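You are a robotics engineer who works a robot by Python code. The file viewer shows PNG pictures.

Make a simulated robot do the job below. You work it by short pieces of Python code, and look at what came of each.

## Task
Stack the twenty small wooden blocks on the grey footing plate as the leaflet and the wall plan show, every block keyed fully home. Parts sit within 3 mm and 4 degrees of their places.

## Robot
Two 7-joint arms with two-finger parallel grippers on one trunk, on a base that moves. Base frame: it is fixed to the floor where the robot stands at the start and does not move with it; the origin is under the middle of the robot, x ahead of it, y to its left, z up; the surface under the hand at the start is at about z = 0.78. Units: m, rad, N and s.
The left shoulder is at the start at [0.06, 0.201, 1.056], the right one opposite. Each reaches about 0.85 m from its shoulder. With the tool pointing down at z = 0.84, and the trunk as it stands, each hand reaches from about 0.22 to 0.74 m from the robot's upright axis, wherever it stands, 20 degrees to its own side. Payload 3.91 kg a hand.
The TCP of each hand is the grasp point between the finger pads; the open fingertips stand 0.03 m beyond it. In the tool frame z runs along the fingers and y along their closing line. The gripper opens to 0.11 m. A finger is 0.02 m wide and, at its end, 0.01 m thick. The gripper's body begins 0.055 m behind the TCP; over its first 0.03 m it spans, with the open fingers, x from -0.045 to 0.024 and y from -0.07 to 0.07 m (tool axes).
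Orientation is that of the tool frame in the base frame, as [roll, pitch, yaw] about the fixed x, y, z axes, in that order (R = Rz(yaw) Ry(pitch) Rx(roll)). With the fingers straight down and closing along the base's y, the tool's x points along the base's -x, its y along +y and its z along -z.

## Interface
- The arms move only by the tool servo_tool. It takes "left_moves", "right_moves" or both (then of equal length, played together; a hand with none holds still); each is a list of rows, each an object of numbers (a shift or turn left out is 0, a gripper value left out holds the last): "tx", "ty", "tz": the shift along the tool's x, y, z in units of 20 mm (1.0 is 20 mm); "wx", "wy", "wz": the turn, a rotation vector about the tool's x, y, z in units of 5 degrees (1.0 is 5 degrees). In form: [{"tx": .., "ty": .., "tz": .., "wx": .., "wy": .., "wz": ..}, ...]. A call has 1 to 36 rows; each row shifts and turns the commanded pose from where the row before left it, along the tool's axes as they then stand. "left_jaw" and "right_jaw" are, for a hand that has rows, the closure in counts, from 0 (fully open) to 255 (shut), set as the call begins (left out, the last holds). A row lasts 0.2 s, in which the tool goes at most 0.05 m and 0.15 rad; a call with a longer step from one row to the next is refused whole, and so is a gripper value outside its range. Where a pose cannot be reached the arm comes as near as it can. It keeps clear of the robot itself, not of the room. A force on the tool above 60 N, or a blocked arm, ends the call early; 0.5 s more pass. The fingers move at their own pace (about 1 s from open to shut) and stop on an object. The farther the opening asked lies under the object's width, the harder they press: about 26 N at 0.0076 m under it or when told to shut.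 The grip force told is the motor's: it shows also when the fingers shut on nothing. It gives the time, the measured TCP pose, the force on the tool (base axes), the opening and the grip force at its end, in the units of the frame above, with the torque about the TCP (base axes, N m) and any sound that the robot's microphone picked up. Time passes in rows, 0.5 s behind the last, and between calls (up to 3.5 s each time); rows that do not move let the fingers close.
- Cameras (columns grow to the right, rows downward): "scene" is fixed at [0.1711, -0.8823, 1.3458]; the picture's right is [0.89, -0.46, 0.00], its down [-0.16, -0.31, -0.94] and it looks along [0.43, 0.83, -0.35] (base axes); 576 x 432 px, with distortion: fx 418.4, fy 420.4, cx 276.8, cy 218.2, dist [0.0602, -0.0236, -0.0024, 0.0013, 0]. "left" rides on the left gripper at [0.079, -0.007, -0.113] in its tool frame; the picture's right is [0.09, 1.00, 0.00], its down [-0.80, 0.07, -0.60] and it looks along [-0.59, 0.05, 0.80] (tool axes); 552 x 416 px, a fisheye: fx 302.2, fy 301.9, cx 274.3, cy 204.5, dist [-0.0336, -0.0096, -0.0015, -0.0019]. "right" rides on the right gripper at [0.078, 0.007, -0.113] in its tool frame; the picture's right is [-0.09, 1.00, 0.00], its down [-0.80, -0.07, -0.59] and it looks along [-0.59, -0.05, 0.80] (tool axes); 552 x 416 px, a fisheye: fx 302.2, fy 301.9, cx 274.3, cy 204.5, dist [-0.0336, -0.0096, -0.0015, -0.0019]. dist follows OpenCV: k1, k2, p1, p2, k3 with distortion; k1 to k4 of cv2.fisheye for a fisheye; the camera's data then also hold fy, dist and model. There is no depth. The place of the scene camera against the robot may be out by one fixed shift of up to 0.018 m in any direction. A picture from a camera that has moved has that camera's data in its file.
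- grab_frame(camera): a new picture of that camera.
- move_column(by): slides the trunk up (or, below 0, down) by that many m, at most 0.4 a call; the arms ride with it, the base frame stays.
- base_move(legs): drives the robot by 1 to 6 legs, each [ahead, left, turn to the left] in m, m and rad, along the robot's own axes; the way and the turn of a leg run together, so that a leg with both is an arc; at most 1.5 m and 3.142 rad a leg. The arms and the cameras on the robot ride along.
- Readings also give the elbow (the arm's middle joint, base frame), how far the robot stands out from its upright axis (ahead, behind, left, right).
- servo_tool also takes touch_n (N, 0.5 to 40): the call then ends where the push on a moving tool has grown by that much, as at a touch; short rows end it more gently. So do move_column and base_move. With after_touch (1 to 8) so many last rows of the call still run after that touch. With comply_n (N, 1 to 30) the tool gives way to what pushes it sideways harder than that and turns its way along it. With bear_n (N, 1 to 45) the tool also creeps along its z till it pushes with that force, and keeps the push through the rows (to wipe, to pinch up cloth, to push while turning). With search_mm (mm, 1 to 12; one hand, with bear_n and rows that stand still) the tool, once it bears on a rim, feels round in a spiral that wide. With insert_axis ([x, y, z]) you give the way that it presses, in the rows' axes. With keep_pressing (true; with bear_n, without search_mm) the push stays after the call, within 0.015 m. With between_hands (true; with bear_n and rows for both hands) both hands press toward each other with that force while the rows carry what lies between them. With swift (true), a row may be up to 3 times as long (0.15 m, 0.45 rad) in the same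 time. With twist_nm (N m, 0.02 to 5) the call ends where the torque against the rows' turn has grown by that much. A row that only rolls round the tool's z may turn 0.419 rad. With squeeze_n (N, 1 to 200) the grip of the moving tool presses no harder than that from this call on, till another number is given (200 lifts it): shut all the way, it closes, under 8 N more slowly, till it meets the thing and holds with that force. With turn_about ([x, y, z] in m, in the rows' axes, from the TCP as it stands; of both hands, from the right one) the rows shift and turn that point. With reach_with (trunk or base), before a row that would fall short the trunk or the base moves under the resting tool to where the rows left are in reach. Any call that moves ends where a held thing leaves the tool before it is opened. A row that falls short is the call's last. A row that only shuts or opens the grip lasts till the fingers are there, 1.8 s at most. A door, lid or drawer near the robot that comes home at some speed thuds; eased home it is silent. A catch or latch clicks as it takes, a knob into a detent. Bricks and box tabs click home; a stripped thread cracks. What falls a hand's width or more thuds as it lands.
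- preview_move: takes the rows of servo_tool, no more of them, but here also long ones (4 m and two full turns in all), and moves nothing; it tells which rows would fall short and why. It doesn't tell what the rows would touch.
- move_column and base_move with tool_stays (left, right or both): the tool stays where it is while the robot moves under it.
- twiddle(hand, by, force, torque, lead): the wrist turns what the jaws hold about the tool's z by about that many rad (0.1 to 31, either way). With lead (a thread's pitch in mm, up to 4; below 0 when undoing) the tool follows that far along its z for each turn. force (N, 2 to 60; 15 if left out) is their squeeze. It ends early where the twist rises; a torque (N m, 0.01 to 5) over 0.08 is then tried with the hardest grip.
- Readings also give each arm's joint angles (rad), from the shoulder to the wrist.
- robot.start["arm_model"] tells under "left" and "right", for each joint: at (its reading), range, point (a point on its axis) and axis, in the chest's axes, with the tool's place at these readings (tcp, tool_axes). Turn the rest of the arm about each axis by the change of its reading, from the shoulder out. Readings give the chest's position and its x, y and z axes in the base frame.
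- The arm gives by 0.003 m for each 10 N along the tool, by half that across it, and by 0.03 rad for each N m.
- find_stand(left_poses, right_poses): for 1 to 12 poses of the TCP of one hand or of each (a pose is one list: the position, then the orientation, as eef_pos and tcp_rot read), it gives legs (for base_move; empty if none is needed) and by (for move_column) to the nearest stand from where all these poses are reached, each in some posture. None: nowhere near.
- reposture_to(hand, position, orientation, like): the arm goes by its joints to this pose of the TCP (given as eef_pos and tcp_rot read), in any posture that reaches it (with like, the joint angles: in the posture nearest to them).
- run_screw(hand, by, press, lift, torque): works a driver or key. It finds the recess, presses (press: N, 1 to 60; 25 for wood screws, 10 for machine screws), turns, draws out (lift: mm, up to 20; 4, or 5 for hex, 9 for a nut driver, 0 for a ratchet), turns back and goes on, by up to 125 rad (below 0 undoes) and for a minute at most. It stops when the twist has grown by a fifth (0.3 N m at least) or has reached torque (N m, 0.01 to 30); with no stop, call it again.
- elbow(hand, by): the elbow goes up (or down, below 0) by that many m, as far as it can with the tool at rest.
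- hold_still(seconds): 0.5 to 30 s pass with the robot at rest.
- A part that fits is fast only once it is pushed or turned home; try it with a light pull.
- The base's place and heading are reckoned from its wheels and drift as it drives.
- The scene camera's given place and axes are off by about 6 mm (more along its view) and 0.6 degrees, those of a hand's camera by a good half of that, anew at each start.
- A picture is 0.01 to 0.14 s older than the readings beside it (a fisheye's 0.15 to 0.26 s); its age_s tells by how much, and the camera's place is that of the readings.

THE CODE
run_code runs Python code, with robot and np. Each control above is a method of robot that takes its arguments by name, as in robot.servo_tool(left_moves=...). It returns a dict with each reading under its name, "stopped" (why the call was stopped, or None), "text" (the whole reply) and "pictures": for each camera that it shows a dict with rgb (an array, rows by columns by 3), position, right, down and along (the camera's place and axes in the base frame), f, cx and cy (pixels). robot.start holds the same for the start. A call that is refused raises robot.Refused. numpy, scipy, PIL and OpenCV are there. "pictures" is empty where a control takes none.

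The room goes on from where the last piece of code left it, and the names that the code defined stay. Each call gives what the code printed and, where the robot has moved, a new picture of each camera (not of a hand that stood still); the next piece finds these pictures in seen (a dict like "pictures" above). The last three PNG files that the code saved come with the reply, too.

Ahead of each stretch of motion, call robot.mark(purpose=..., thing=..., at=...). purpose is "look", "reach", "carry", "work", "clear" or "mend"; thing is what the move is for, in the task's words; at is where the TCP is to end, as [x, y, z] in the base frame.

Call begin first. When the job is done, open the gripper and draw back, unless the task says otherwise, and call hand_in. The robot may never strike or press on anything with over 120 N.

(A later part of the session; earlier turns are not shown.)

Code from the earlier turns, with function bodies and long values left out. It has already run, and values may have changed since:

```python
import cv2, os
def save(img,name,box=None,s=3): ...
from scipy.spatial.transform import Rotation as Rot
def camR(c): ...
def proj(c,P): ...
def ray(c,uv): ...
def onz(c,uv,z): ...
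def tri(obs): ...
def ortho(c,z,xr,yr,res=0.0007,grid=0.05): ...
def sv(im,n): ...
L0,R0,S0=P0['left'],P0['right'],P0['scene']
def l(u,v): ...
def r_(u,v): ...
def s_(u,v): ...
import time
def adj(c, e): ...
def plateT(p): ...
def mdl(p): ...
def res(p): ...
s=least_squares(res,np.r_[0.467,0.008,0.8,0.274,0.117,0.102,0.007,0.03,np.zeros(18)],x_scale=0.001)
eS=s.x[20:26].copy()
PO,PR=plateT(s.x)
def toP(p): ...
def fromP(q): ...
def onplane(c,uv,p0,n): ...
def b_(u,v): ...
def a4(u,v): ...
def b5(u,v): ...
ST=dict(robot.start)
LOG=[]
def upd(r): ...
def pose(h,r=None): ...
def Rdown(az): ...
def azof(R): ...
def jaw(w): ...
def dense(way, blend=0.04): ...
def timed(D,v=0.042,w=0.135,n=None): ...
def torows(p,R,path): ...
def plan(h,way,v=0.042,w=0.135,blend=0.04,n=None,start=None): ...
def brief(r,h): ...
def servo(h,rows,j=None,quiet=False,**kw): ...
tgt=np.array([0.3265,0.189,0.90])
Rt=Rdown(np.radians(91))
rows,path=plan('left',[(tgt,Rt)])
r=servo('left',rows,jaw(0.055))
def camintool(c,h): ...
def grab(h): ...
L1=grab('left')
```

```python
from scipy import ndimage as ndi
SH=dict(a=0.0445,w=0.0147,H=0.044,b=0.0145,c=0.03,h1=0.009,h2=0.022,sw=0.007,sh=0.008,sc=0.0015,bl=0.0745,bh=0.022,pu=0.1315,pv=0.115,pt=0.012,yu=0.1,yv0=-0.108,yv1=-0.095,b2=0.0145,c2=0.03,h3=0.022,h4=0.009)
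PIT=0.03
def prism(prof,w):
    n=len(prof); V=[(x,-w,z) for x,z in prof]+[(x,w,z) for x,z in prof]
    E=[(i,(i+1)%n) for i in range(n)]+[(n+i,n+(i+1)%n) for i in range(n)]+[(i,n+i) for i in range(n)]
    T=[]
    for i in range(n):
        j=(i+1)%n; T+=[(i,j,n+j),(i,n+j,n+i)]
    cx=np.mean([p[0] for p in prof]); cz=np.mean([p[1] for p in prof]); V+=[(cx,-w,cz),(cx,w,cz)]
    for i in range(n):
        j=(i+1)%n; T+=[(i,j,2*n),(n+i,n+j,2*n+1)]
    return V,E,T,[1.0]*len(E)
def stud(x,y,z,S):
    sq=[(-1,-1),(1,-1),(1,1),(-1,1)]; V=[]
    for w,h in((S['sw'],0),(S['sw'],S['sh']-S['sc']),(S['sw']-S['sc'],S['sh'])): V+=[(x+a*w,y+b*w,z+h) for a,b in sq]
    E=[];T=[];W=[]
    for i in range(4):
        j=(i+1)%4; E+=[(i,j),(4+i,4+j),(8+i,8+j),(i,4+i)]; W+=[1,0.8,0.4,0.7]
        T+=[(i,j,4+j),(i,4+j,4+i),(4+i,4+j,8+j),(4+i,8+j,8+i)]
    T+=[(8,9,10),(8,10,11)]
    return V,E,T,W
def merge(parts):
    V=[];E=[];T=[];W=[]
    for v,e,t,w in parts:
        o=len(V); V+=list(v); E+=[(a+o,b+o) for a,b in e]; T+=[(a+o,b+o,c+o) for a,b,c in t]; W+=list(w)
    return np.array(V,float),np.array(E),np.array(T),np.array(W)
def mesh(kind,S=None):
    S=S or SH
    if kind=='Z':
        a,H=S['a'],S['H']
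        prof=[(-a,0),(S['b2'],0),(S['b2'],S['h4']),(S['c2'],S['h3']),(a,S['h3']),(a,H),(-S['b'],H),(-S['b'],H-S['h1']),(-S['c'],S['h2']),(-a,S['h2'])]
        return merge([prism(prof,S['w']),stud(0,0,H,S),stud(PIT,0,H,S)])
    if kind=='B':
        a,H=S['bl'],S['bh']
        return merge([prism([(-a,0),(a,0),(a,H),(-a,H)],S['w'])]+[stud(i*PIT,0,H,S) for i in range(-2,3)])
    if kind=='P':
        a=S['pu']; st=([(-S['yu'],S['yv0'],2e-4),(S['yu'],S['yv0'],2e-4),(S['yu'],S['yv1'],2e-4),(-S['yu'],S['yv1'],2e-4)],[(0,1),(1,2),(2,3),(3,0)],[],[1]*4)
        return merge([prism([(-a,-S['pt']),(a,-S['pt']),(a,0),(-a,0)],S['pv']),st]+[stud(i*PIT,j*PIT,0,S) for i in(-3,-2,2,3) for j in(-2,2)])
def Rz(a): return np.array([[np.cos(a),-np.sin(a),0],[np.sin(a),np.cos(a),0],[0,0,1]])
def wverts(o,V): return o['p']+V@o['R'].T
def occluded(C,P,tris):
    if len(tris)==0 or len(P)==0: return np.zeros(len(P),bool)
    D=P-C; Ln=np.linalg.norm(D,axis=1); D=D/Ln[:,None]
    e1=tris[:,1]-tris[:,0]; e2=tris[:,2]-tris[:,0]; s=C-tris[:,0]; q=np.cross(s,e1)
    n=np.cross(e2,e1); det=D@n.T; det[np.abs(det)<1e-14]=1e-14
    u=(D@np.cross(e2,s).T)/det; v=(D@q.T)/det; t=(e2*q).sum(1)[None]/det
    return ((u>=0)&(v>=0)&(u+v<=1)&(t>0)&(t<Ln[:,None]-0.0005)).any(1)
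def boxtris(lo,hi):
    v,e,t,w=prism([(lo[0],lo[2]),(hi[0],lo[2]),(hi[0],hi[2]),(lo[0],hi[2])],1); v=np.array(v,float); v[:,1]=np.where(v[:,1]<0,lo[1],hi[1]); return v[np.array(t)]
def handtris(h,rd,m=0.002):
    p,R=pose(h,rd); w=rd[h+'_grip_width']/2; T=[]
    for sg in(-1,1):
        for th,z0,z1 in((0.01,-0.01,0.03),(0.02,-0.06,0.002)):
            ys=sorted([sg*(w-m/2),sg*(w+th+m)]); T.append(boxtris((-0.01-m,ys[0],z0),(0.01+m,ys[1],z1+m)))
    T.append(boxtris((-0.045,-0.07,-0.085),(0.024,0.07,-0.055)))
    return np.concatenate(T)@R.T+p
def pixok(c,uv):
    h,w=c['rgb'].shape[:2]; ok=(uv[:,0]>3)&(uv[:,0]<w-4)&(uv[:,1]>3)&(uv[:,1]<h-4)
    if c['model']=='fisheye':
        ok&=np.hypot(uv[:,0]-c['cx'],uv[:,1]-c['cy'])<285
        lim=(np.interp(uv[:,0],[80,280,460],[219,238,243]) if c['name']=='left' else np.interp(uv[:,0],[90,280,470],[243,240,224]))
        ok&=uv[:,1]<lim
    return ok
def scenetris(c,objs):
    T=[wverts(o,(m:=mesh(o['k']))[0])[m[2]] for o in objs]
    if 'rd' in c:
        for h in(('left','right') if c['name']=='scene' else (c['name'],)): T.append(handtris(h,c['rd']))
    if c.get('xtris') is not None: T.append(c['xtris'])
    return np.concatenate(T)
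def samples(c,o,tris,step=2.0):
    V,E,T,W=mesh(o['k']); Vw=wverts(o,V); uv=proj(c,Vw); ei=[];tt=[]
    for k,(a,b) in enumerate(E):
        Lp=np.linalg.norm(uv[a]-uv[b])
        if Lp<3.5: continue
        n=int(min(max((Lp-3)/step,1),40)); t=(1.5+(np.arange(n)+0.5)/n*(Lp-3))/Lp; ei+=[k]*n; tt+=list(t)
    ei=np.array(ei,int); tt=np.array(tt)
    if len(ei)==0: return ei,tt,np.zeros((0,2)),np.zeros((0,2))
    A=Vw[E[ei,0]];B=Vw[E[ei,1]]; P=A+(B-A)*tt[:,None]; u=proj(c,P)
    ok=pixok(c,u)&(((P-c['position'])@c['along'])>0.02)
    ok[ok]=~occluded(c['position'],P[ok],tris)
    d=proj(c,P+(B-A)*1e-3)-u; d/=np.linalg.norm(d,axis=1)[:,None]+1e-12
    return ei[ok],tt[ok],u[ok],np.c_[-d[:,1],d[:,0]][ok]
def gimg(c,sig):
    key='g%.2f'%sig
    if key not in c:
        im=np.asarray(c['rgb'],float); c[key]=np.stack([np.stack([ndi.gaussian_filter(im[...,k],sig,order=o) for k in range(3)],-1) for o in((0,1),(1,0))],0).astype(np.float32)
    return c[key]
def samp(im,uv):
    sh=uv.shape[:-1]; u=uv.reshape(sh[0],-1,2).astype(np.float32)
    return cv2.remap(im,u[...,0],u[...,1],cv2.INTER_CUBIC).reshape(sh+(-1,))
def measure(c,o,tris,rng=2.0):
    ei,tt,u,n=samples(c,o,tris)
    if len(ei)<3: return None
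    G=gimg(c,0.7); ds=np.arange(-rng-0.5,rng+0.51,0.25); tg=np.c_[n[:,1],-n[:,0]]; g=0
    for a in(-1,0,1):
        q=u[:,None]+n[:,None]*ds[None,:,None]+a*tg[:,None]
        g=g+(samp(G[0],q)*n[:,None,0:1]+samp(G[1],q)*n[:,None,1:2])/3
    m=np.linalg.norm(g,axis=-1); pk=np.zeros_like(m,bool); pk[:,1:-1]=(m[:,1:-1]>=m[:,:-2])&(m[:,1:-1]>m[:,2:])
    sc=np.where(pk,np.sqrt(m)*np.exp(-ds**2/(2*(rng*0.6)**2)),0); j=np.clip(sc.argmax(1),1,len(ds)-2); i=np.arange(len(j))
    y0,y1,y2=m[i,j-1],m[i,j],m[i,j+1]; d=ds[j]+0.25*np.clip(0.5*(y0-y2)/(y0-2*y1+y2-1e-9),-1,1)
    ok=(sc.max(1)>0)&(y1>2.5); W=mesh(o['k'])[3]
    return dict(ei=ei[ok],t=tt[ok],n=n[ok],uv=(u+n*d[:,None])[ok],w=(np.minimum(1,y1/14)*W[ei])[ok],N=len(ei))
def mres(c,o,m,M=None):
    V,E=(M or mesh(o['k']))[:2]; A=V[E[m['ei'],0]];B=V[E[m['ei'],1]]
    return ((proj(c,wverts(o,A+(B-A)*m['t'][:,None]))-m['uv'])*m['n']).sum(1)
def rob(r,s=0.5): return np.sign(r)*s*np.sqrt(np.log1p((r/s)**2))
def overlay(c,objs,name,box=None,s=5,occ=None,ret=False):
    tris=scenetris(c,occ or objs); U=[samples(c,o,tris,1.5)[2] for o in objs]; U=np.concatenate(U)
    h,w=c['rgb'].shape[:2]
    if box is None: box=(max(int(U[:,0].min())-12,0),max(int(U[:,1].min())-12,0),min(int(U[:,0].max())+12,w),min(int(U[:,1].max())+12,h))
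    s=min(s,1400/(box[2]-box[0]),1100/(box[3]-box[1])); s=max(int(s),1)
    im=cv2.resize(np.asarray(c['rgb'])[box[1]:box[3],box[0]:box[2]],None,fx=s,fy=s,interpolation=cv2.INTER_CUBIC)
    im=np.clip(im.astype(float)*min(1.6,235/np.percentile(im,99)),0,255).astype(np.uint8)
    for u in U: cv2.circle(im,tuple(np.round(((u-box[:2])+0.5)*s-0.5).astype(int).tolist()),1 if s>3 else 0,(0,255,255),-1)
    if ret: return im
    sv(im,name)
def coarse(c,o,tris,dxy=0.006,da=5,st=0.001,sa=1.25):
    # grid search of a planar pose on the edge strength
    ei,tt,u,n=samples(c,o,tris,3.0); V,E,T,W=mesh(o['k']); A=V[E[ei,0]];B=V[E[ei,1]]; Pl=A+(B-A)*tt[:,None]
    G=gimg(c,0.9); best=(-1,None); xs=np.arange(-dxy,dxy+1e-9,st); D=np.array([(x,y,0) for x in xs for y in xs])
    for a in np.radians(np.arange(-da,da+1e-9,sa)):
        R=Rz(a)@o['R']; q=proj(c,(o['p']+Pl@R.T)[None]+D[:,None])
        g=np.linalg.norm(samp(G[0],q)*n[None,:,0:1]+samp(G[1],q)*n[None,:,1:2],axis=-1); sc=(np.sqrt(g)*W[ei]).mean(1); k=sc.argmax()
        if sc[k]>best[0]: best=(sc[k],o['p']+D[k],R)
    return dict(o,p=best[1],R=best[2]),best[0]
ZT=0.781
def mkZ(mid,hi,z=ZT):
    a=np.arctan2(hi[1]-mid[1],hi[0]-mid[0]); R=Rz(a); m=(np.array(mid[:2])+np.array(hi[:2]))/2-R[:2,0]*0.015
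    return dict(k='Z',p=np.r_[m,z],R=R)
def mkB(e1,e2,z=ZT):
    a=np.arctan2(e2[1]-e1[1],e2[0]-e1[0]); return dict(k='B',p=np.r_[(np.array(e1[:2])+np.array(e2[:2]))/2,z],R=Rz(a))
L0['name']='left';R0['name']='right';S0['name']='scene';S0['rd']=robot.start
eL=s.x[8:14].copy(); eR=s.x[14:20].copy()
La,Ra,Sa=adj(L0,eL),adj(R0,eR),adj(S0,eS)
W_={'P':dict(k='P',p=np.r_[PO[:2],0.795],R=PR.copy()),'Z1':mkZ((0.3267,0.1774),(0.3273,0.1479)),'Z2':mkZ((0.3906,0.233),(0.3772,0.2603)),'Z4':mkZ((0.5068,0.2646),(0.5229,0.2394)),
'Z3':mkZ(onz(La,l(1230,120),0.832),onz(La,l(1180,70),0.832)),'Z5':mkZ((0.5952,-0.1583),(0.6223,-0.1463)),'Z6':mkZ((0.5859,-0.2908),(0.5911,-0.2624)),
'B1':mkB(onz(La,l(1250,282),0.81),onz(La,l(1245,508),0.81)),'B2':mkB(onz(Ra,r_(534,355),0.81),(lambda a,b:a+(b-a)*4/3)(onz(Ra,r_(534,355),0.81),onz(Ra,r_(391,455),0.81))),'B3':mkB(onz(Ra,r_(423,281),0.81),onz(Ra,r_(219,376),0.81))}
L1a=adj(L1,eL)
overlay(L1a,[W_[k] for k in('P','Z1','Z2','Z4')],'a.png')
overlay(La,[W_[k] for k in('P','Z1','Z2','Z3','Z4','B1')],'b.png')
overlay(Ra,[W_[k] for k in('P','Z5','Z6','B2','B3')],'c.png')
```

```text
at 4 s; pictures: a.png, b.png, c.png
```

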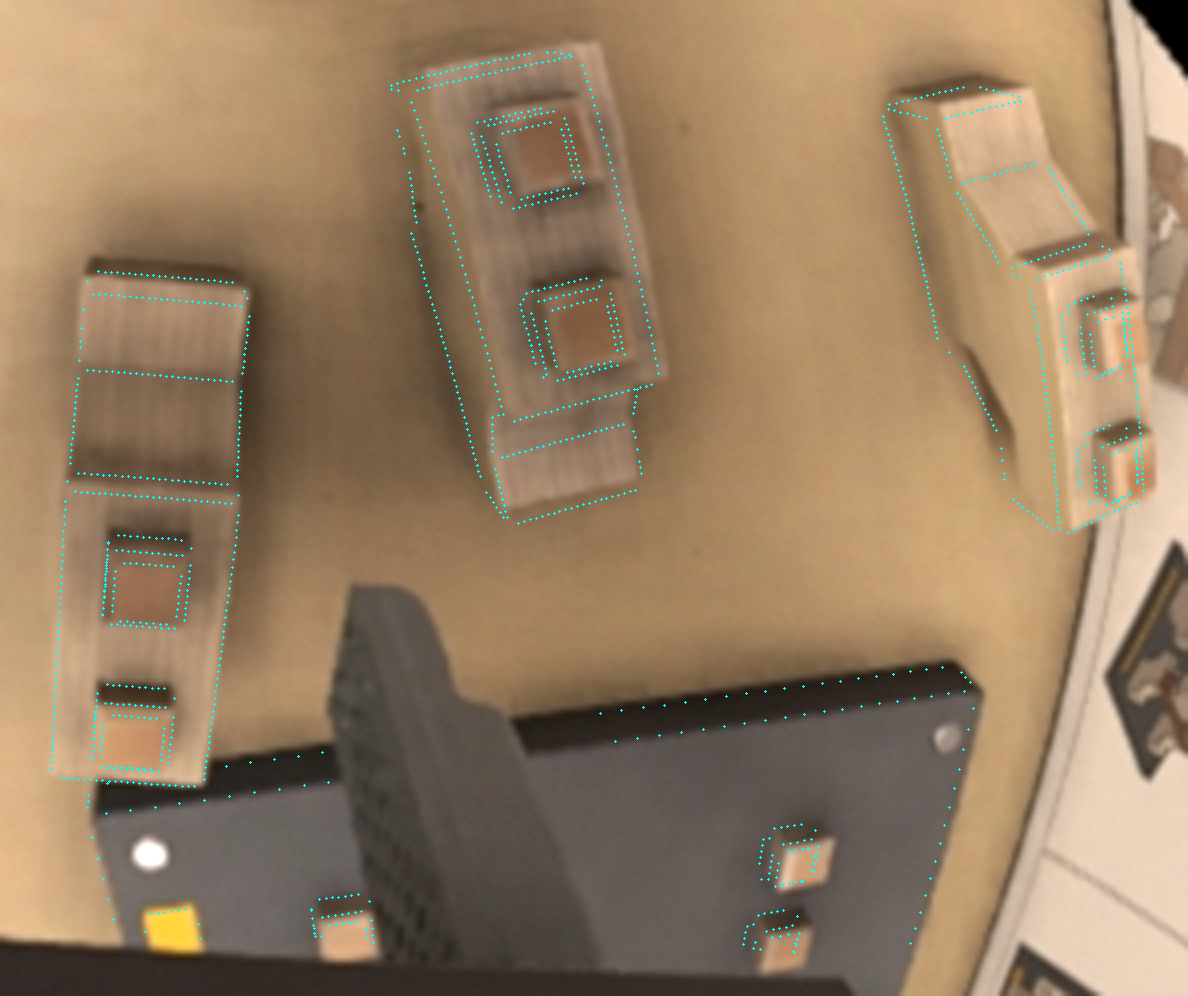

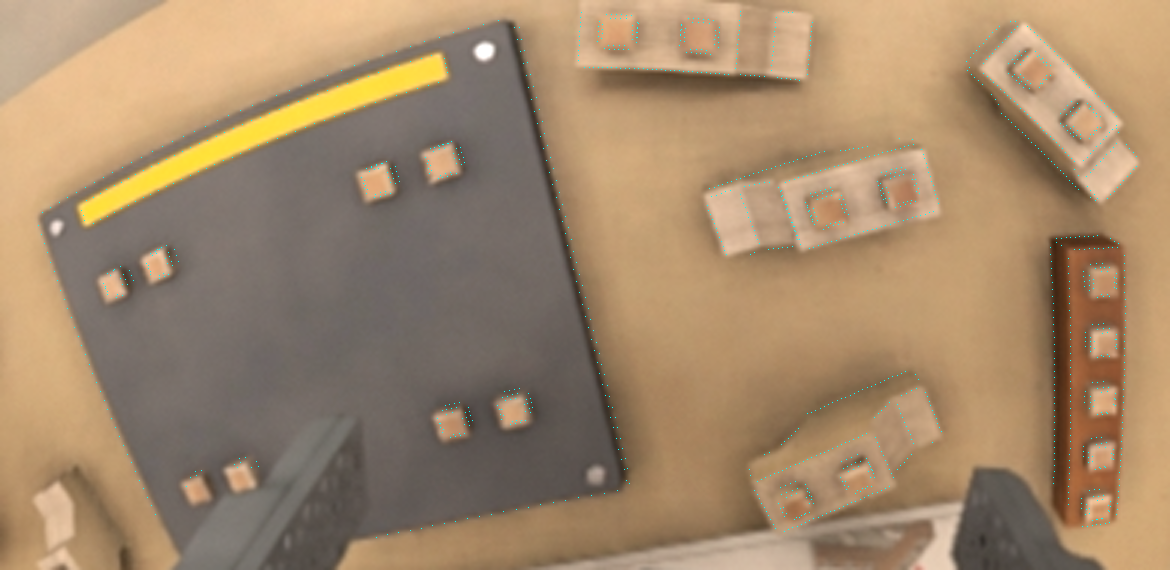

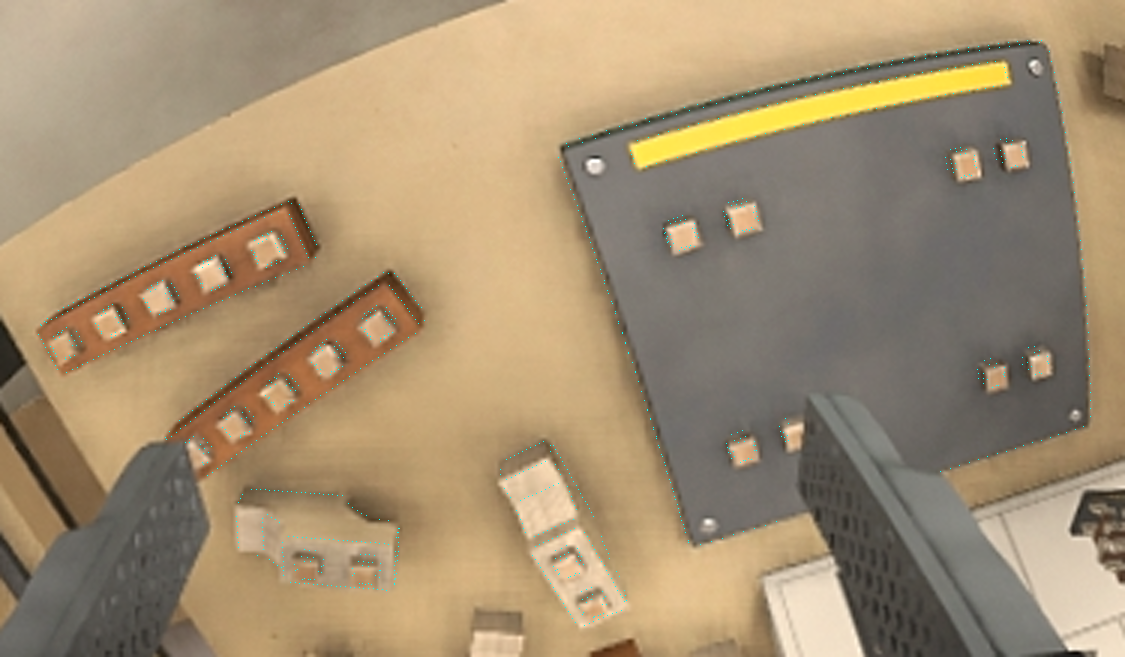

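```python
from scipy.sparse import lil_matrix
CAL={'left':eL.copy(),'right':eR.copy(),'scene':eS.copy()}
def vcam(v): return adj(v['c'],CAL[v['c']['name']]+v['e'])
def mkview(c,objs,occ=None): 
    for sg in(0.7,0.9): gimg(c,sg)
    return dict(c=c,e=np.zeros(6),objs=list(objs),occ=list(occ or objs))
SIGV=np.r_[[0.0007]*3,[0.002]*3]
def BA(views,W,shape=(),rngs=(3,2,1.5,1.2),verbose=True):
    global ZT
    names=sorted({k for v in views for k in v['objs']})
    for rng in rngs:
        ms=[]
        for v in views:
            c=vcam(v); tris=scenetris(c,[W[k] for k in v['occ']]); ms.append({k:m for k in v['objs'] if (m:=measure(c,W[k],tris,rng)) is not None})
        nv=len(views); cn=['left','right','scene']
        x0=np.r_[np.concatenate([CAL[k] for k in cn]),np.concatenate([v['e'] for v in views]),np.zeros(3*len(names)),ZT,[SH[k] for k in shape]]
        io=18+6*nv; iz=io+3*len(names)
        def unpack(x):
            S=dict(SH); S.update(zip(shape,x[iz+1:])); O={}
            for i,k in enumerate(names):
                d=x[io+3*i:io+3*i+3]; O[k]=dict(W[k],p=np.r_[W[k]['p'][:2]+d[:2],x[iz]+(S['pt'] if k=='P' else 0)],R=Rz(d[2])@W[k]['R'])
            return S,O
        def f(x):
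            S,O=unpack(x); M={k:mesh(k,S) for k in 'ZBP'}; out=[]
            for i,v in enumerate(views):
                j=cn.index(v['c']['name']); e=x[18+6*i:24+6*i]; c=adj(v['c'],x[6*j:6*j+6]+e)
                for k,m in ms[i].items(): out.append(rob(mres(c,O[k],m,M[O[k]['k']]),0.25*rng)*m['w']/0.8)
                out.append(e/(SIGV if j<2 else 1e-5))
            out+=[x[:12]/np.tile([0.002]*3+[0.004]*3,2),x[12:18]/np.r_[[0.01]*3,[0.007]*3],(x[iz+1:]-x0[iz+1:])/0.003,x[io:iz]/0.05]
            return np.concatenate(out)
        x=x0.copy()
        for it in range(4):
            r0=f(x); J=np.stack([(f(x+np.eye(len(x))[i]*1e-6)-r0)/1e-6 for i in range(len(x))],1); x=x-np.linalg.solve(J.T@J,J.T@r0)
        S,O=unpack(x); SH.update(S); W.update(O); ZT=x[iz]
        for j,k in enumerate(cn): CAL[k]=x[6*j:6*j+6].copy()
        for i,v in enumerate(views): v['e']=x[18+6*i:24+6*i].copy()
        if verbose: print(rng,'cost',(f(x)**2).sum(),len(r0))
    sd=np.sqrt(np.diag(np.linalg.inv(J.T@J)))
    if verbose:
        print('ZT',ZT,sd[iz]); print({k:round(SH[k]*1000,2) for k in shape})
        for j,k in enumerate(cn): print(k,CAL[k],sd[6*j:6*j+6])
        for v in views: print(v['c']['name'],v['e'])
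near=['P','Z1','Z2','Z3','Z4','B1','Z5','Z6','B2','B3']
VW=[mkview(L0,['P','Z1','Z2','Z3','Z4','B1'],near),mkview(R0,['P','Z5','Z6','B2','B3','Z1','Z2'],near),mkview(S0,near),mkview(L1,['P','Z1','Z2','Z4'],near)]
t0=time.time()
BA(VW,W_,('pu','pv','pt','yu','yv0','yv1'),(4,3))
BA(VW,W_,('pu','pv','pt','yu','yv0','yv1','a','w','H','b','c','h1','h2','sw','sh','sc','bl','bh'),(2.5,2,1.5,1.2))
print(time.time()-t0)
overlay(vcam(VW[3]),[W_[k] for k in('P','Z1','Z2','Z4')],'a.png')
overlay(vcam(VW[2]),[W_[k] for k in near],'b.png')
```

```text
4 cost 4751.943141298192 4968
3 cost 2116.8456265468913 4925
ZT 0.7842805328918325 0.0015107257947500747
{'pu': np.float64(130.17), 'pv': np.float64(114.44), 'pt': np.float64(15.47), 'yu': np.float64(100.15), 'yv0': np.float64(-107.92), 'yv1': np.float64(-95.5)}
left [ 0.0037  0.0013 -0.0009 -0.0071 -0.0056 -0.0007] [0.0008 0.0011 0.0013 0.0019 0.0021 0.0023]
right [ 0.     -0.0013  0.0006 -0.0048  0.0025 -0.0033] [0.0012 0.0014 0.0014 0.0025 0.0024 0.0025]
scene [-0.0067 -0.0057  0.0098  0.0092 -0.0039 -0.0018] [0.0028 0.0022 0.0018 0.0015 0.0025 0.0016]
left [ 0.0001 -0.0001 -0.0001 -0.0015 -0.0006 -0.0019]
right [ 0.     -0.0002  0.0001 -0.0012  0.0006 -0.0008]
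scene [-0. -0.  0.  0. -0. -0.]
left [ 0.0003  0.0003 -0.     -0.0002 -0.0008  0.0017]
2.5 cost 1137.9049078709954 4941
2 cost 559.4886229680137 5226
1.5 cost 407.7188230971602 5199
1.2 cost 288.6488533041558 5106
ZT 0.7816469287793162 0.0016030316175523727
{'pu': np.float64(129.86), 'pv': np.float64(114.45), 'pt': np.float64(16.62), 'yu': np.float64(100.09), 'yv0': np.float64(-107.91), 'yv1': np.float64(-95.43), 'a': np.float64(44.63), 'w': np.float64(14.81), 'H': np.float64(47.03), 'b': np.float64(14.65), 'c': np.float64(28.63), 'h1': np.float64(12.1), 'h2': np.float64(20.89), 'sw': np.float64(6.99), 'sh': np.float64(8.26), 'sc': np.float64(0.01), 'bl': np.float64(74.67), 'bh': np.float64(22.31)}
left [ 0.0034  0.0021  0.0001 -0.0046 -0.0044 -0.0014] [0.0008 0.0011 0.0013 0.0019 0.0021 0.0023]
right [ 0.001  -0.0007  0.0007 -0.0029 -0.0004 -0.004 ] [0.0012 0.0014 0.0014 0.0025 0.0024 0.0025]
scene [-0.0077 -0.0069  0.0053  0.0072 -0.0017 -0.0002] [0.0028 0.0024 0.0023 0.0017 0.0025 0.0017]
left [ 0.0002  0.0002 -0.0004 -0.0007 -0.0011 -0.0006]
right [ 0.0001 -0.0001  0.0001 -0.0007 -0.0001 -0.001 ]
scene [-0. -0.  0.  0. -0. -0.]
left [ 0.0002  0.0001  0.0005 -0.0004 -0.      0.0002]
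28.265841484069824
at 4 s; pictures: a.png, b.png
```

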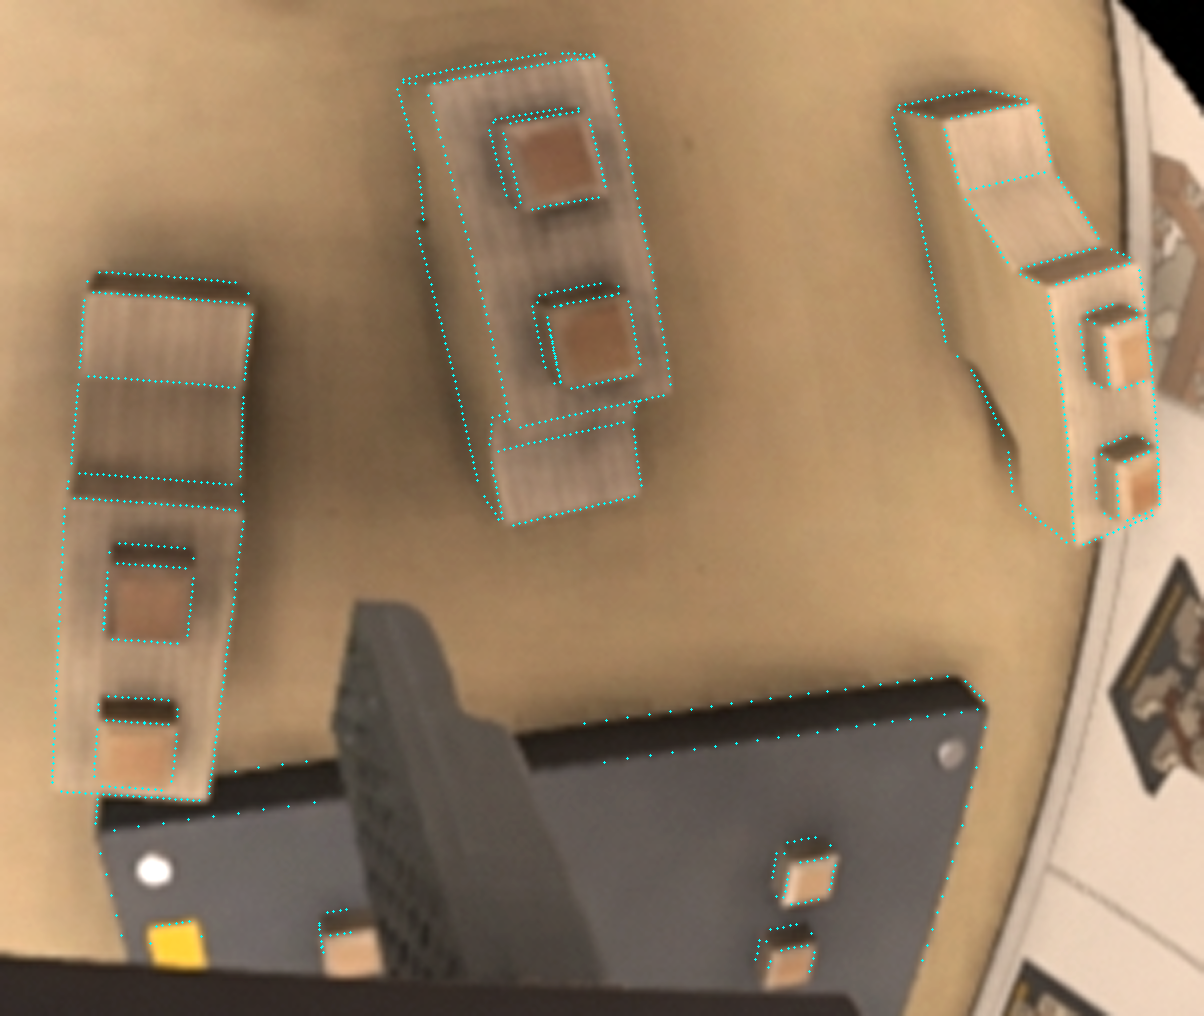

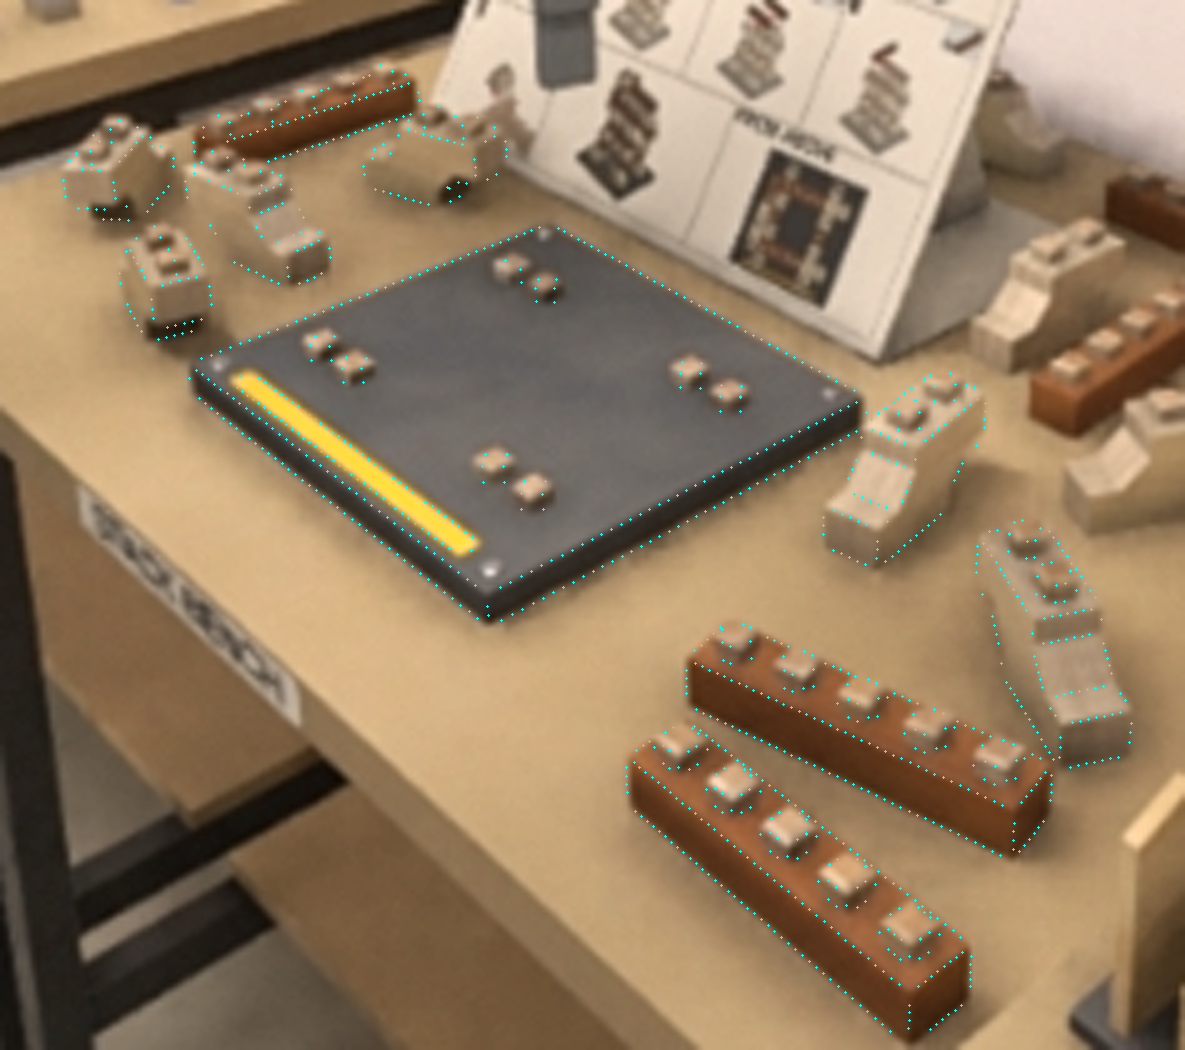

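```python
def stud(x,y,z,S):
    sq=[(-1,-1),(1,-1),(1,1),(-1,1)]; V=[]
    for h in(0,S['sh']): V+=[(x+a*S['sw'],y+b*S['sw'],z+h) for a,b in sq]
    E=[];T=[];W=[]
    for i in range(4):
        j=(i+1)%4; E+=[(i,j),(4+i,4+j),(i,4+i)]; W+=[1,0.9,0.7]; T+=[(i,j,4+j),(i,4+j,4+i)]
    return V,E,T+[(4,5,6),(4,6,7)],W
MNT={'left':[camintool(L0,'left'),camintool(L1,'left')],'right':[camintool(R0,'right')]}
MP={'left':np.array([0.0786,-0.007,-0.113]),'right':np.array([0.0784,0.007,-0.113])}
def mount(h):
    R=Rot.from_matrix([m[1] for m in MNT[h]]).mean().as_matrix(); return MP[h],R
def tcpv(v):
    h=v['c']['name']; c=adj(v['c'],v['e']); mp,mR=mount(h); R=camR(c)@mR.T; return c['position']-R@mp,R
def grasppose(o,sgn,dx=None,clear=0.005):
    # sgn=+1: tool x along the block's +x (high end); -1: toward the low end
    if dx is None: dx=-0.013 if o['k']=='Z' else 0
    p=o['p']+o['R']@np.array([dx,0,0.03+clear]); return p,Rdown(azof(o['R'])+(0 if sgn>0 else np.pi))
p0,Rt0=tcpv(VW[3]); g,Rg=grasppose(W_['Z1'],-1)
print(p0,pose('left')[0],g,np.degrees(azof(Rg)),np.degrees(azof(Rt0)))
rows,path=plan('left',[(g+[0,0,0.045],Rg),(g,Rg)],v=0.025,start=(p0,Rt0),blend=0.015)
robot.mark(purpose='reach',thing='stepped block 1 (course 2, front left)',at=g.tolist())
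r=servo('left',rows)
La2=grab('left')
r=servo('left',[{}],255)
L2=grab('left')
save(La2,'a.png',(170,0,400,260),4);save(L2,'b.png',(170,0,400,260),4)
```

```text
[0.3256 0.1897 0.9007] [0.3269 0.1895 0.9018] [0.3285 0.1918 0.8166] 91.46754734432422 90.86424067515854
left t 5.2 stop: stopped in row 4 (left hand): the force on the tool passed its limit at 99 N (the readings are from after the stop); the commanded pose is now the measured one pos [0.3283, 0.1903, 0.8664] rot [-3.137, 0.008, 1.598] F [0.6, -0.3, -0.4] M [0.0, -0.03, 0.0] w 0.0548 g 0.1
   | left joints allow a turn about the tool's z of: [2.443, -5.585]
   | stops so far: 1, the hardest at 99 N
   | stopped in row 4 (left hand): the force on the tool passed its limit at 99 N (the readings are from after the stop); the commanded pose is now the measured one
left t 6.4 stop: None pos [0.3282, 0.1923, 0.8667] rot [-3.136, 0.008, 1.598] F [0.3, 0.2, -0.6] M [0.04, 0.02, 0.03] w 0.0 g 18.2
   | left joints allow a turn about the tool's z of: [2.443, -5.585]
   | stops so far: 1, the hardest at 99 N
at 6 s; hardest force stop 99 N; pictures: scene, left, a.png, b.png
```

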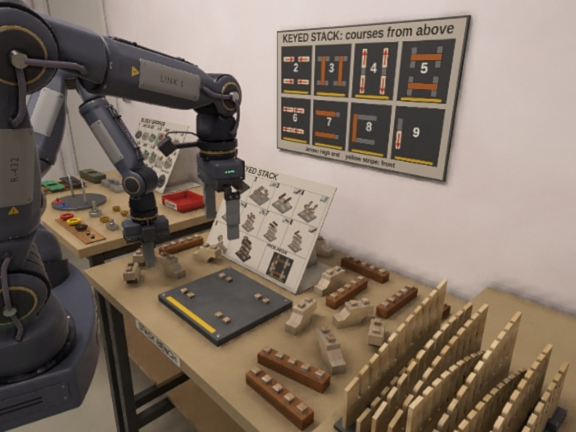

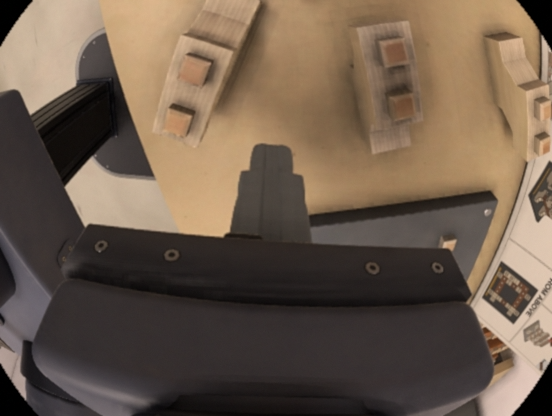

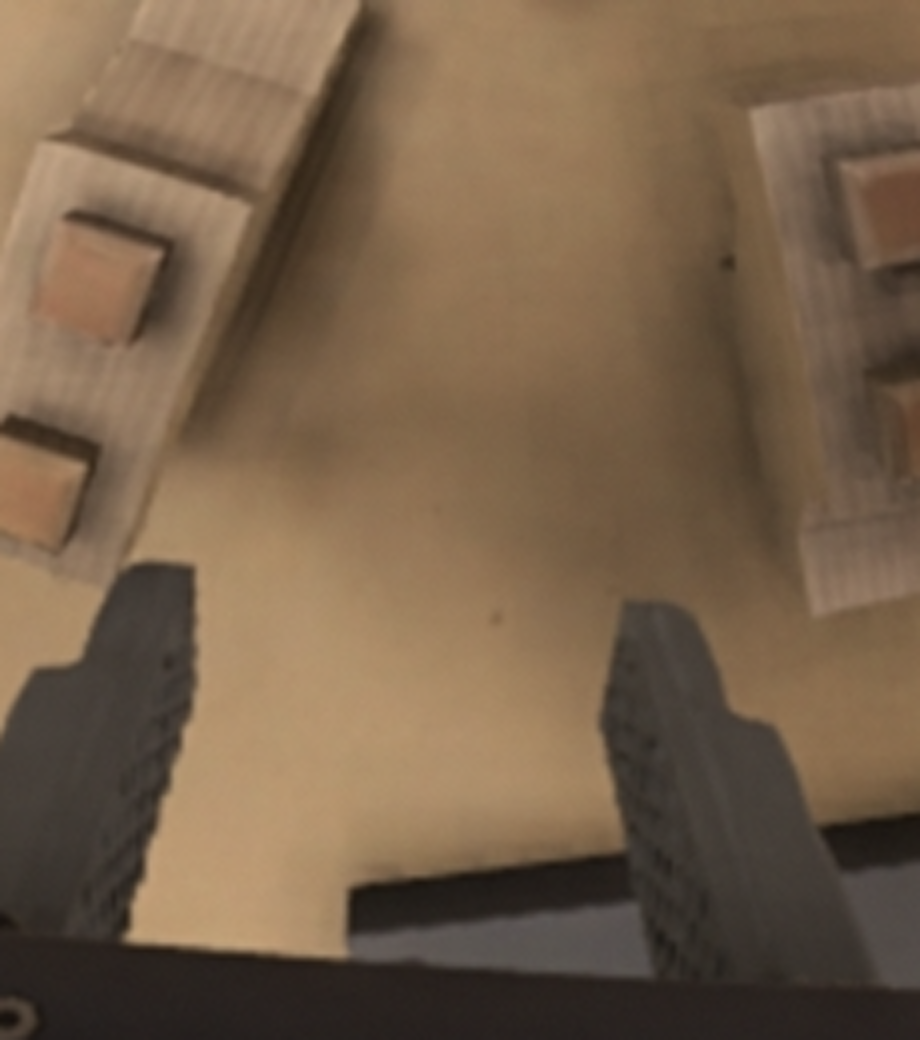

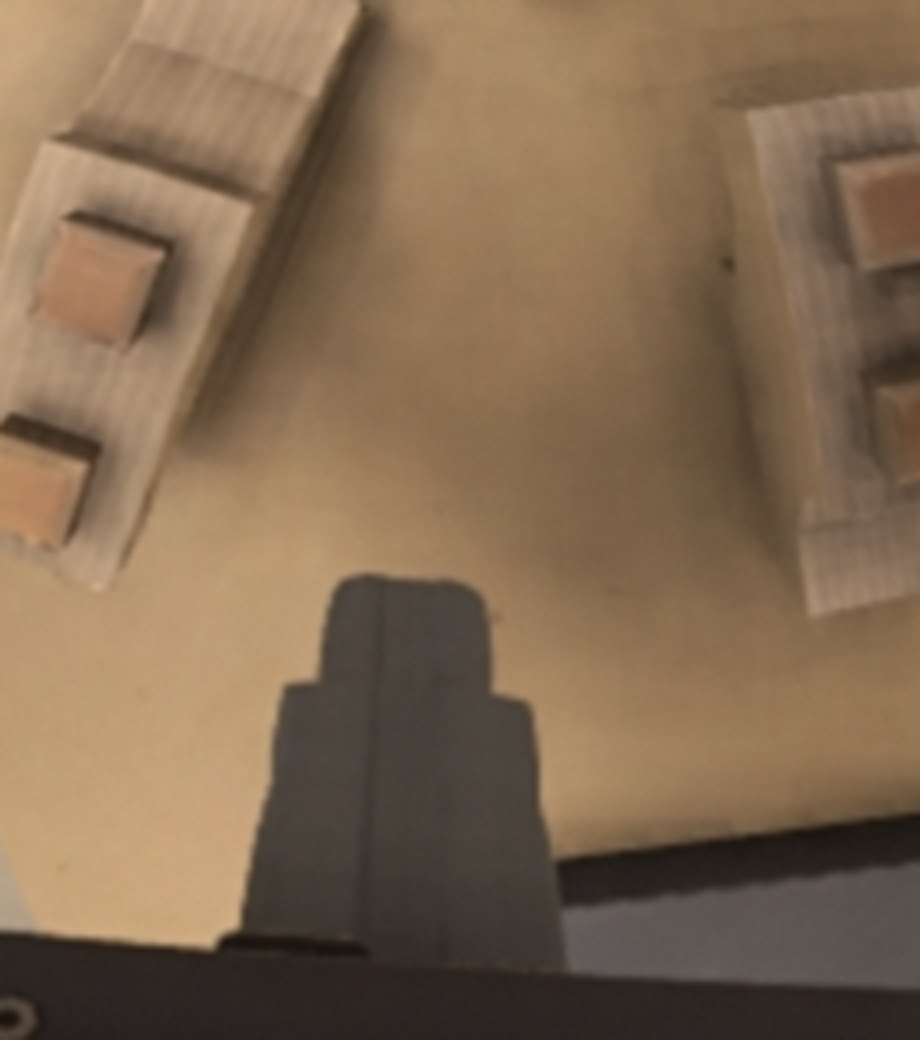

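```python
for x,(q,Q) in zip(rows,path): print(x,q)
for h,r in LOG: print(r['text'],'\n')
S2=grab('scene')
save(S2,'a.png',(90,170,230,310),8)
overlay(adj(L2,CAL['left']),[W_[k] for k in('P','Z2','Z4')],'b.png',box=(130,0,552,250))
```

```text
{'tx': 0.01715, 'ty': 0.02686, 'tz': 0.35849, 'wx': -0.00069, 'wy': -0.00905, 'wz': -0.02213} [0.3261 0.1901 0.8936]
{'tx': 0.0391, 'ty': 0.06045, 'tz': 0.80658, 'wx': -0.00156, 'wy': -0.02035, 'wz': -0.0498} [0.3273 0.191  0.8774]
{'tx': 0.03637, 'ty': 0.05582, 'tz': 1.16755, 'wx': -0.00143, 'wy': -0.01876, 'wz': -0.04589} [0.3284 0.1917 0.8541]
{'tx': 0.00226, 'ty': 0.00345, 'tz': 1.0137, 'wx': -9e-05, 'wy': -0.00116, 'wz': -0.00283} [0.3285 0.1918 0.8338]
{'tx': 0.0, 'ty': 0.0, 'tz': 0.62384, 'wx': 0.0, 'wy': 0.0, 'wz': 0.0} [0.3285 0.1918 0.8213]
{'tx': 0.0, 'ty': 0.0, 'tz': 0.23394, 'wx': 0.0, 'wy': 0.0, 'wz': 0.0} [0.3285 0.1918 0.8166]
t: 4.0
left_eef_pos: [0.3269, 0.1895, 0.9018]
left_tcp_rot: [3.14, -0.004, 1.586]
left_wrist_force: [-0.5, -0.5, -0.5]
left_moment: [-0.02, 0.02, 0.01]
left_grip_width: 0.0548
left_gripper_force: 0.1
left_joint angles: [-0.028, 0.356, 0.096, 2.288, -0.667, 0.654, -0.871]
left_elbow: [0.1794, 0.3097, 1.3556]
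right_eef_pos: [0.4084, -0.1809, 1.096]
right_tcp_rot: [3.141, -0.001, 3.141]
right_wrist_force: [-0.3, 0.4, 0.6]
right_moment: [-0.03, 0.03, -0.01]
right_grip_width: 0.1098
right_gripper_force: 0.0
right_joint angles: [-0.157, 0.206, 0.157, 1.721, -0.374, 1.346, 0.421]
right_elbow: [0.1264, -0.306, 1.3707]
left joints allow a turn about the tool's z of: [2.618, -5.585]
trunk travel left (down, up): [-0.5, 0.09]
robot x, y, heading: [-0.0035, -0.0033, 0.001]
stands out: [0.457, 0.287, 0.373, 0.376]
chest position: [0.0004, -0.0008, 1.0556]
chest axes: [[1.0, 0.0, -0.0014], [0.0, 1.0, 0.0], [0.0014, 0.0, 1.0]] 

t: 5.2
left_eef_pos: [0.3283, 0.1903, 0.8664]
left_tcp_rot: [-3.137, 0.008, 1.598]
left_wrist_force: [0.6, -0.3, -0.4]
left_moment: [0.0, -0.03, 0.0]
left_grip_width: 0.0548
left_gripper_force: 0.1
left_joint angles: [-0.023, 0.468, 0.031, 2.297, -0.763, 0.525, -0.799]
left_elbow: [0.2142, 0.3011, 1.3419]
right_eef_pos: [0.4084, -0.1809, 1.096]
right_tcp_rot: [3.141, -0.001, 3.141]
right_wrist_force: [-0.1, -0.3, -0.2]
right_moment: [0.02, 0.02, 0.02]
right_grip_width: 0.1098
right_gripper_force: 0.0
right_joint angles: [-0.157, 0.206, 0.157, 1.721, -0.374, 1.346, 0.421]
right_elbow: [0.1264, -0.306, 1.3707]
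left joints allow a turn about the tool's z of: [2.443, -5.585]
trunk travel left (down, up): [-0.5, 0.09]
robot x, y, heading: [-0.0035, -0.0033, 0.001]
stands out: [0.457, 0.287, 0.367, 0.376]
chest position: [0.0006, -0.0008, 1.0556]
chest axes: [[1.0, 0.0, -0.0016], [0.0, 1.0, 0.0], [0.0016, 0.0, 1.0]]
stops so far: 1, the hardest at 99 N
stopped in row 4 (left hand): the force on the tool passed its limit at 99 N (the readings are from after the stop); the commanded pose is now the measured one 

t: 6.4
left_eef_pos: [0.3282, 0.1923, 0.8667]
left_tcp_rot: [-3.136, 0.008, 1.598]
left_wrist_force: [0.3, 0.2, -0.6]
left_mean force: [-0.07, -0.12, 0.06]
left_moment: [0.04, 0.02, 0.03]
left_grip_width: 0.0
left_gripper_force: 18.2
left_joint angles: [-0.019, 0.466, 0.035, 2.293, -0.757, 0.532, -0.805]
left_elbow: [0.2142, 0.3011, 1.3419]
right_eef_pos: [0.4084, -0.1809, 1.096]
right_tcp_rot: [3.141, -0.001, 3.141]
right_wrist_force: [0.3, -0.1, -0.1]
right_mean force: [0.1, -0.34, 0.38]
right_moment: [-0.01, -0.02, 0.02]
right_grip_width: 0.1098
right_gripper_force: 0.1
right_joint angles: [-0.157, 0.206, 0.157, 1.721, -0.374, 1.346, 0.421]
right_elbow: [0.1264, -0.306, 1.3707]
left joints allow a turn about the tool's z of: [2.443, -5.585]
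trunk travel left (down, up): [-0.5, 0.09]
robot x, y, heading: [-0.0035, -0.0033, 0.001]
stands out: [0.457, 0.287, 0.367, 0.376]
chest position: [0.0005, -0.0008, 1.0556]
chest axes: [[1.0, 0.0, -0.0015], [0.0, 1.0, 0.0], [0.0015, 0.0, 1.0]]
stops so far: 1, the hardest at 99 N
at 6 s; pictures: a.png, b.png
```

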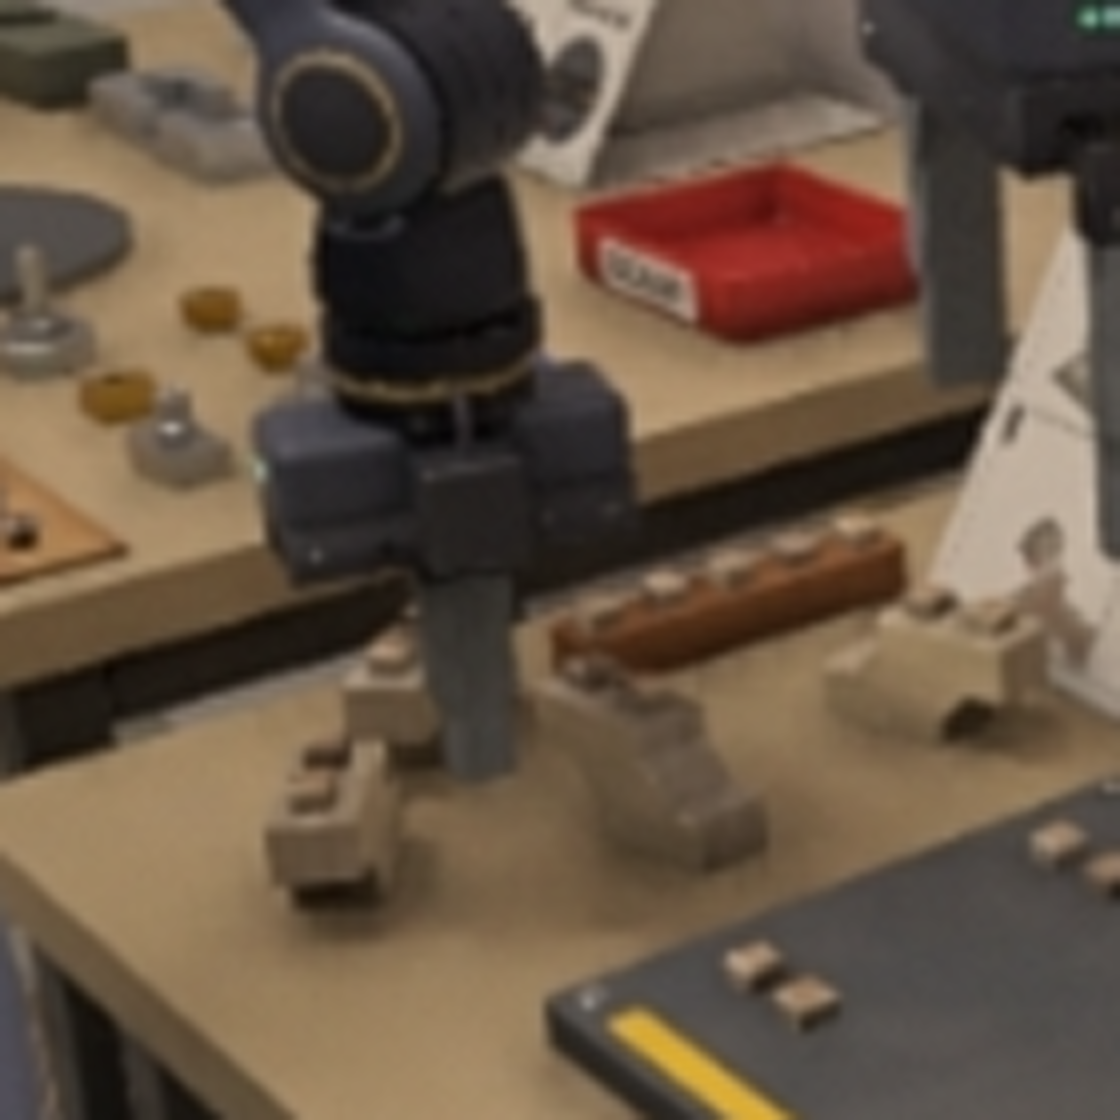

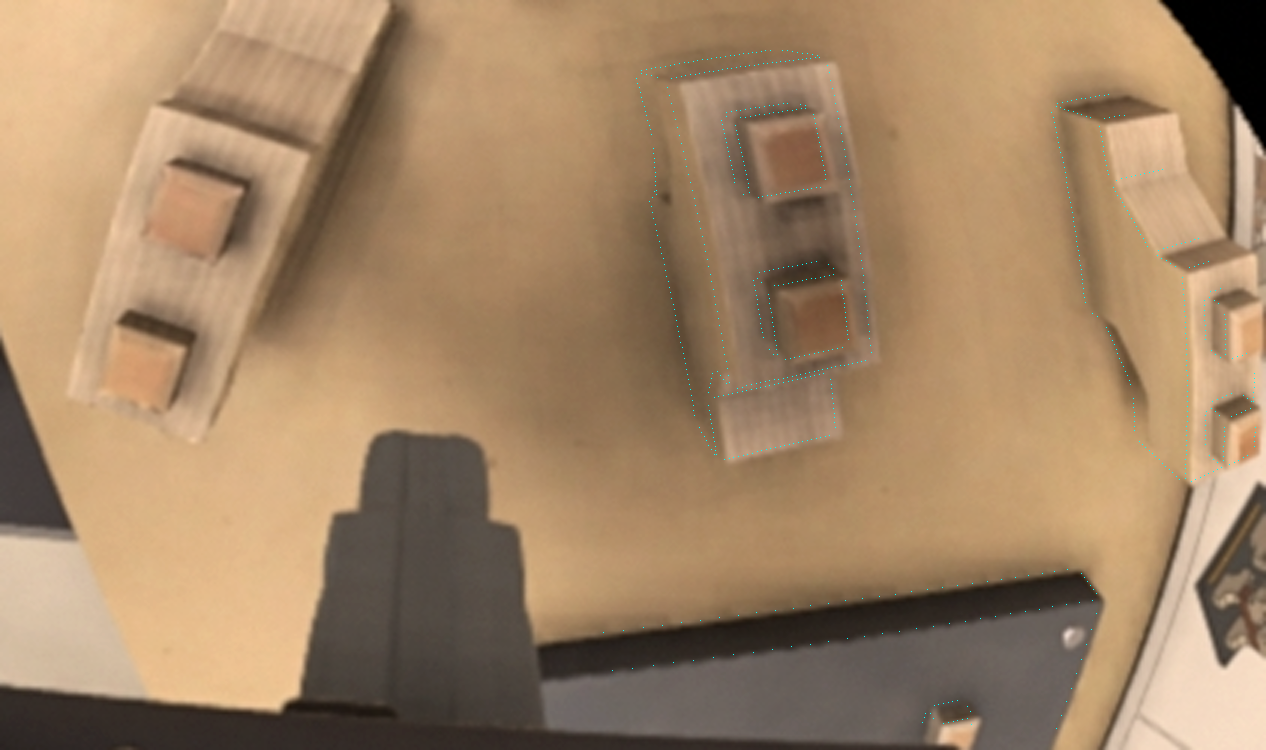

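```python
def fitview(v,W,objs=None,free=(),rngs=(3,2,1.2),sig=SIGV,camfix=False):
    # refine this view's camera (against objs held fixed) and the planar poses of 'free'
    objs=list(objs if objs is not None else v['objs']); free=list(free); al=objs+[k for k in free if k not in objs]
    for rng in rngs:
        c=vcam(v); tris=scenetris(c,[W[k] for k in set(v['occ'])|set(al)]); ms={k:m for k in al if (m:=measure(c,W[k],tris,rng)) is not None}
        M={k:mesh(k) for k in 'ZBP'}
        def up(x): 
            O={k:W[k] for k in ms}
            for i,k in enumerate(free): O[k]=dict(W[k],p=W[k]['p']+np.r_[x[6+3*i:8+3*i],0],R=Rz(x[8+3*i])@W[k]['R'])
            return O
        def f(x):
            c=adj(v['c'],CAL[v['c']['name']]+x[:6]); O=up(x)
            return np.concatenate([rob(mres(c,O[k],m,M[O[k]['k']]),0.25*rng)*m['w']/0.8 for k,m in ms.items()]+[x[:6]/sig if not camfix else (x[:6]-e0)/1e-6,x[6:]/0.05])
        e0=v['e'].copy(); x=np.r_[v['e'],np.zeros(3*len(free))]
        for it in range(4):
            r0=f(x); J=np.stack([(f(x+np.eye(len(x))[i]*1e-6)-r0)/1e-6 for i in range(len(x))],1); x=x-np.linalg.solve(J.T@J,J.T@r0)
        v['e']=x[:6].copy(); O=up(x)
        for k in free: W[k]=O[k]
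    c=vcam(v); q={}
    for k,m in ms.items():
        r=mres(c,W[k],m); q[k]=(len(r),round(float((np.abs(r)<0.6).sum()/m['N']),2))
    return q
old=dict(W_['Z1'])
c=adj(La2,CAL['left'])
W_['Z1']=mkZ(onz(c,(170+100/4,280/4),0.837),onz(c,(170+35/4,490/4),0.837),ZT)
v2=mkview(La2,['P','Z2','Z4']); print(fitview(v2,W_,free=['Z1']),v2['e'])
print('old',old['p'],np.degrees(azof(old['R'])),'new',W_['Z1']['p'],np.degrees(azof(W_['Z1']['R'])),'high stud',W_['Z1']['p']+W_['Z1']['R'][:,0]*0.03)
p,R=tcpv(v2); print('tcp',p,'finger',p+R@[0,-0.0325,0.03],p+R@[0,0.0325,0.03])
overlay(vcam(v2),[W_[k] for k in('P','Z1','Z2','Z4')],'a.png')
overlay(adj(S2,CAL['scene']),[W_[k] for k in near],'b.png')
```

```text
{'P': (91, 1.0), 'Z2': (321, 0.61), 'Z4': (190, 0.78), 'Z1': (380, 0.72)} [-0.0008 -0.0007 -0.0013 -0.0004 -0.0003 -0.0001]
old [0.3288 0.1788 0.7816] -88.53245265567578 new [0.2849 0.2382 0.7816] -106.80025366180362 high stud [0.2762 0.2095 0.7816]
tcp [0.3272 0.1921 0.8658] finger [0.2946 0.1911 0.8359] [0.3596 0.1927 0.8358]
at 6 s; pictures: a.png, b.png
```

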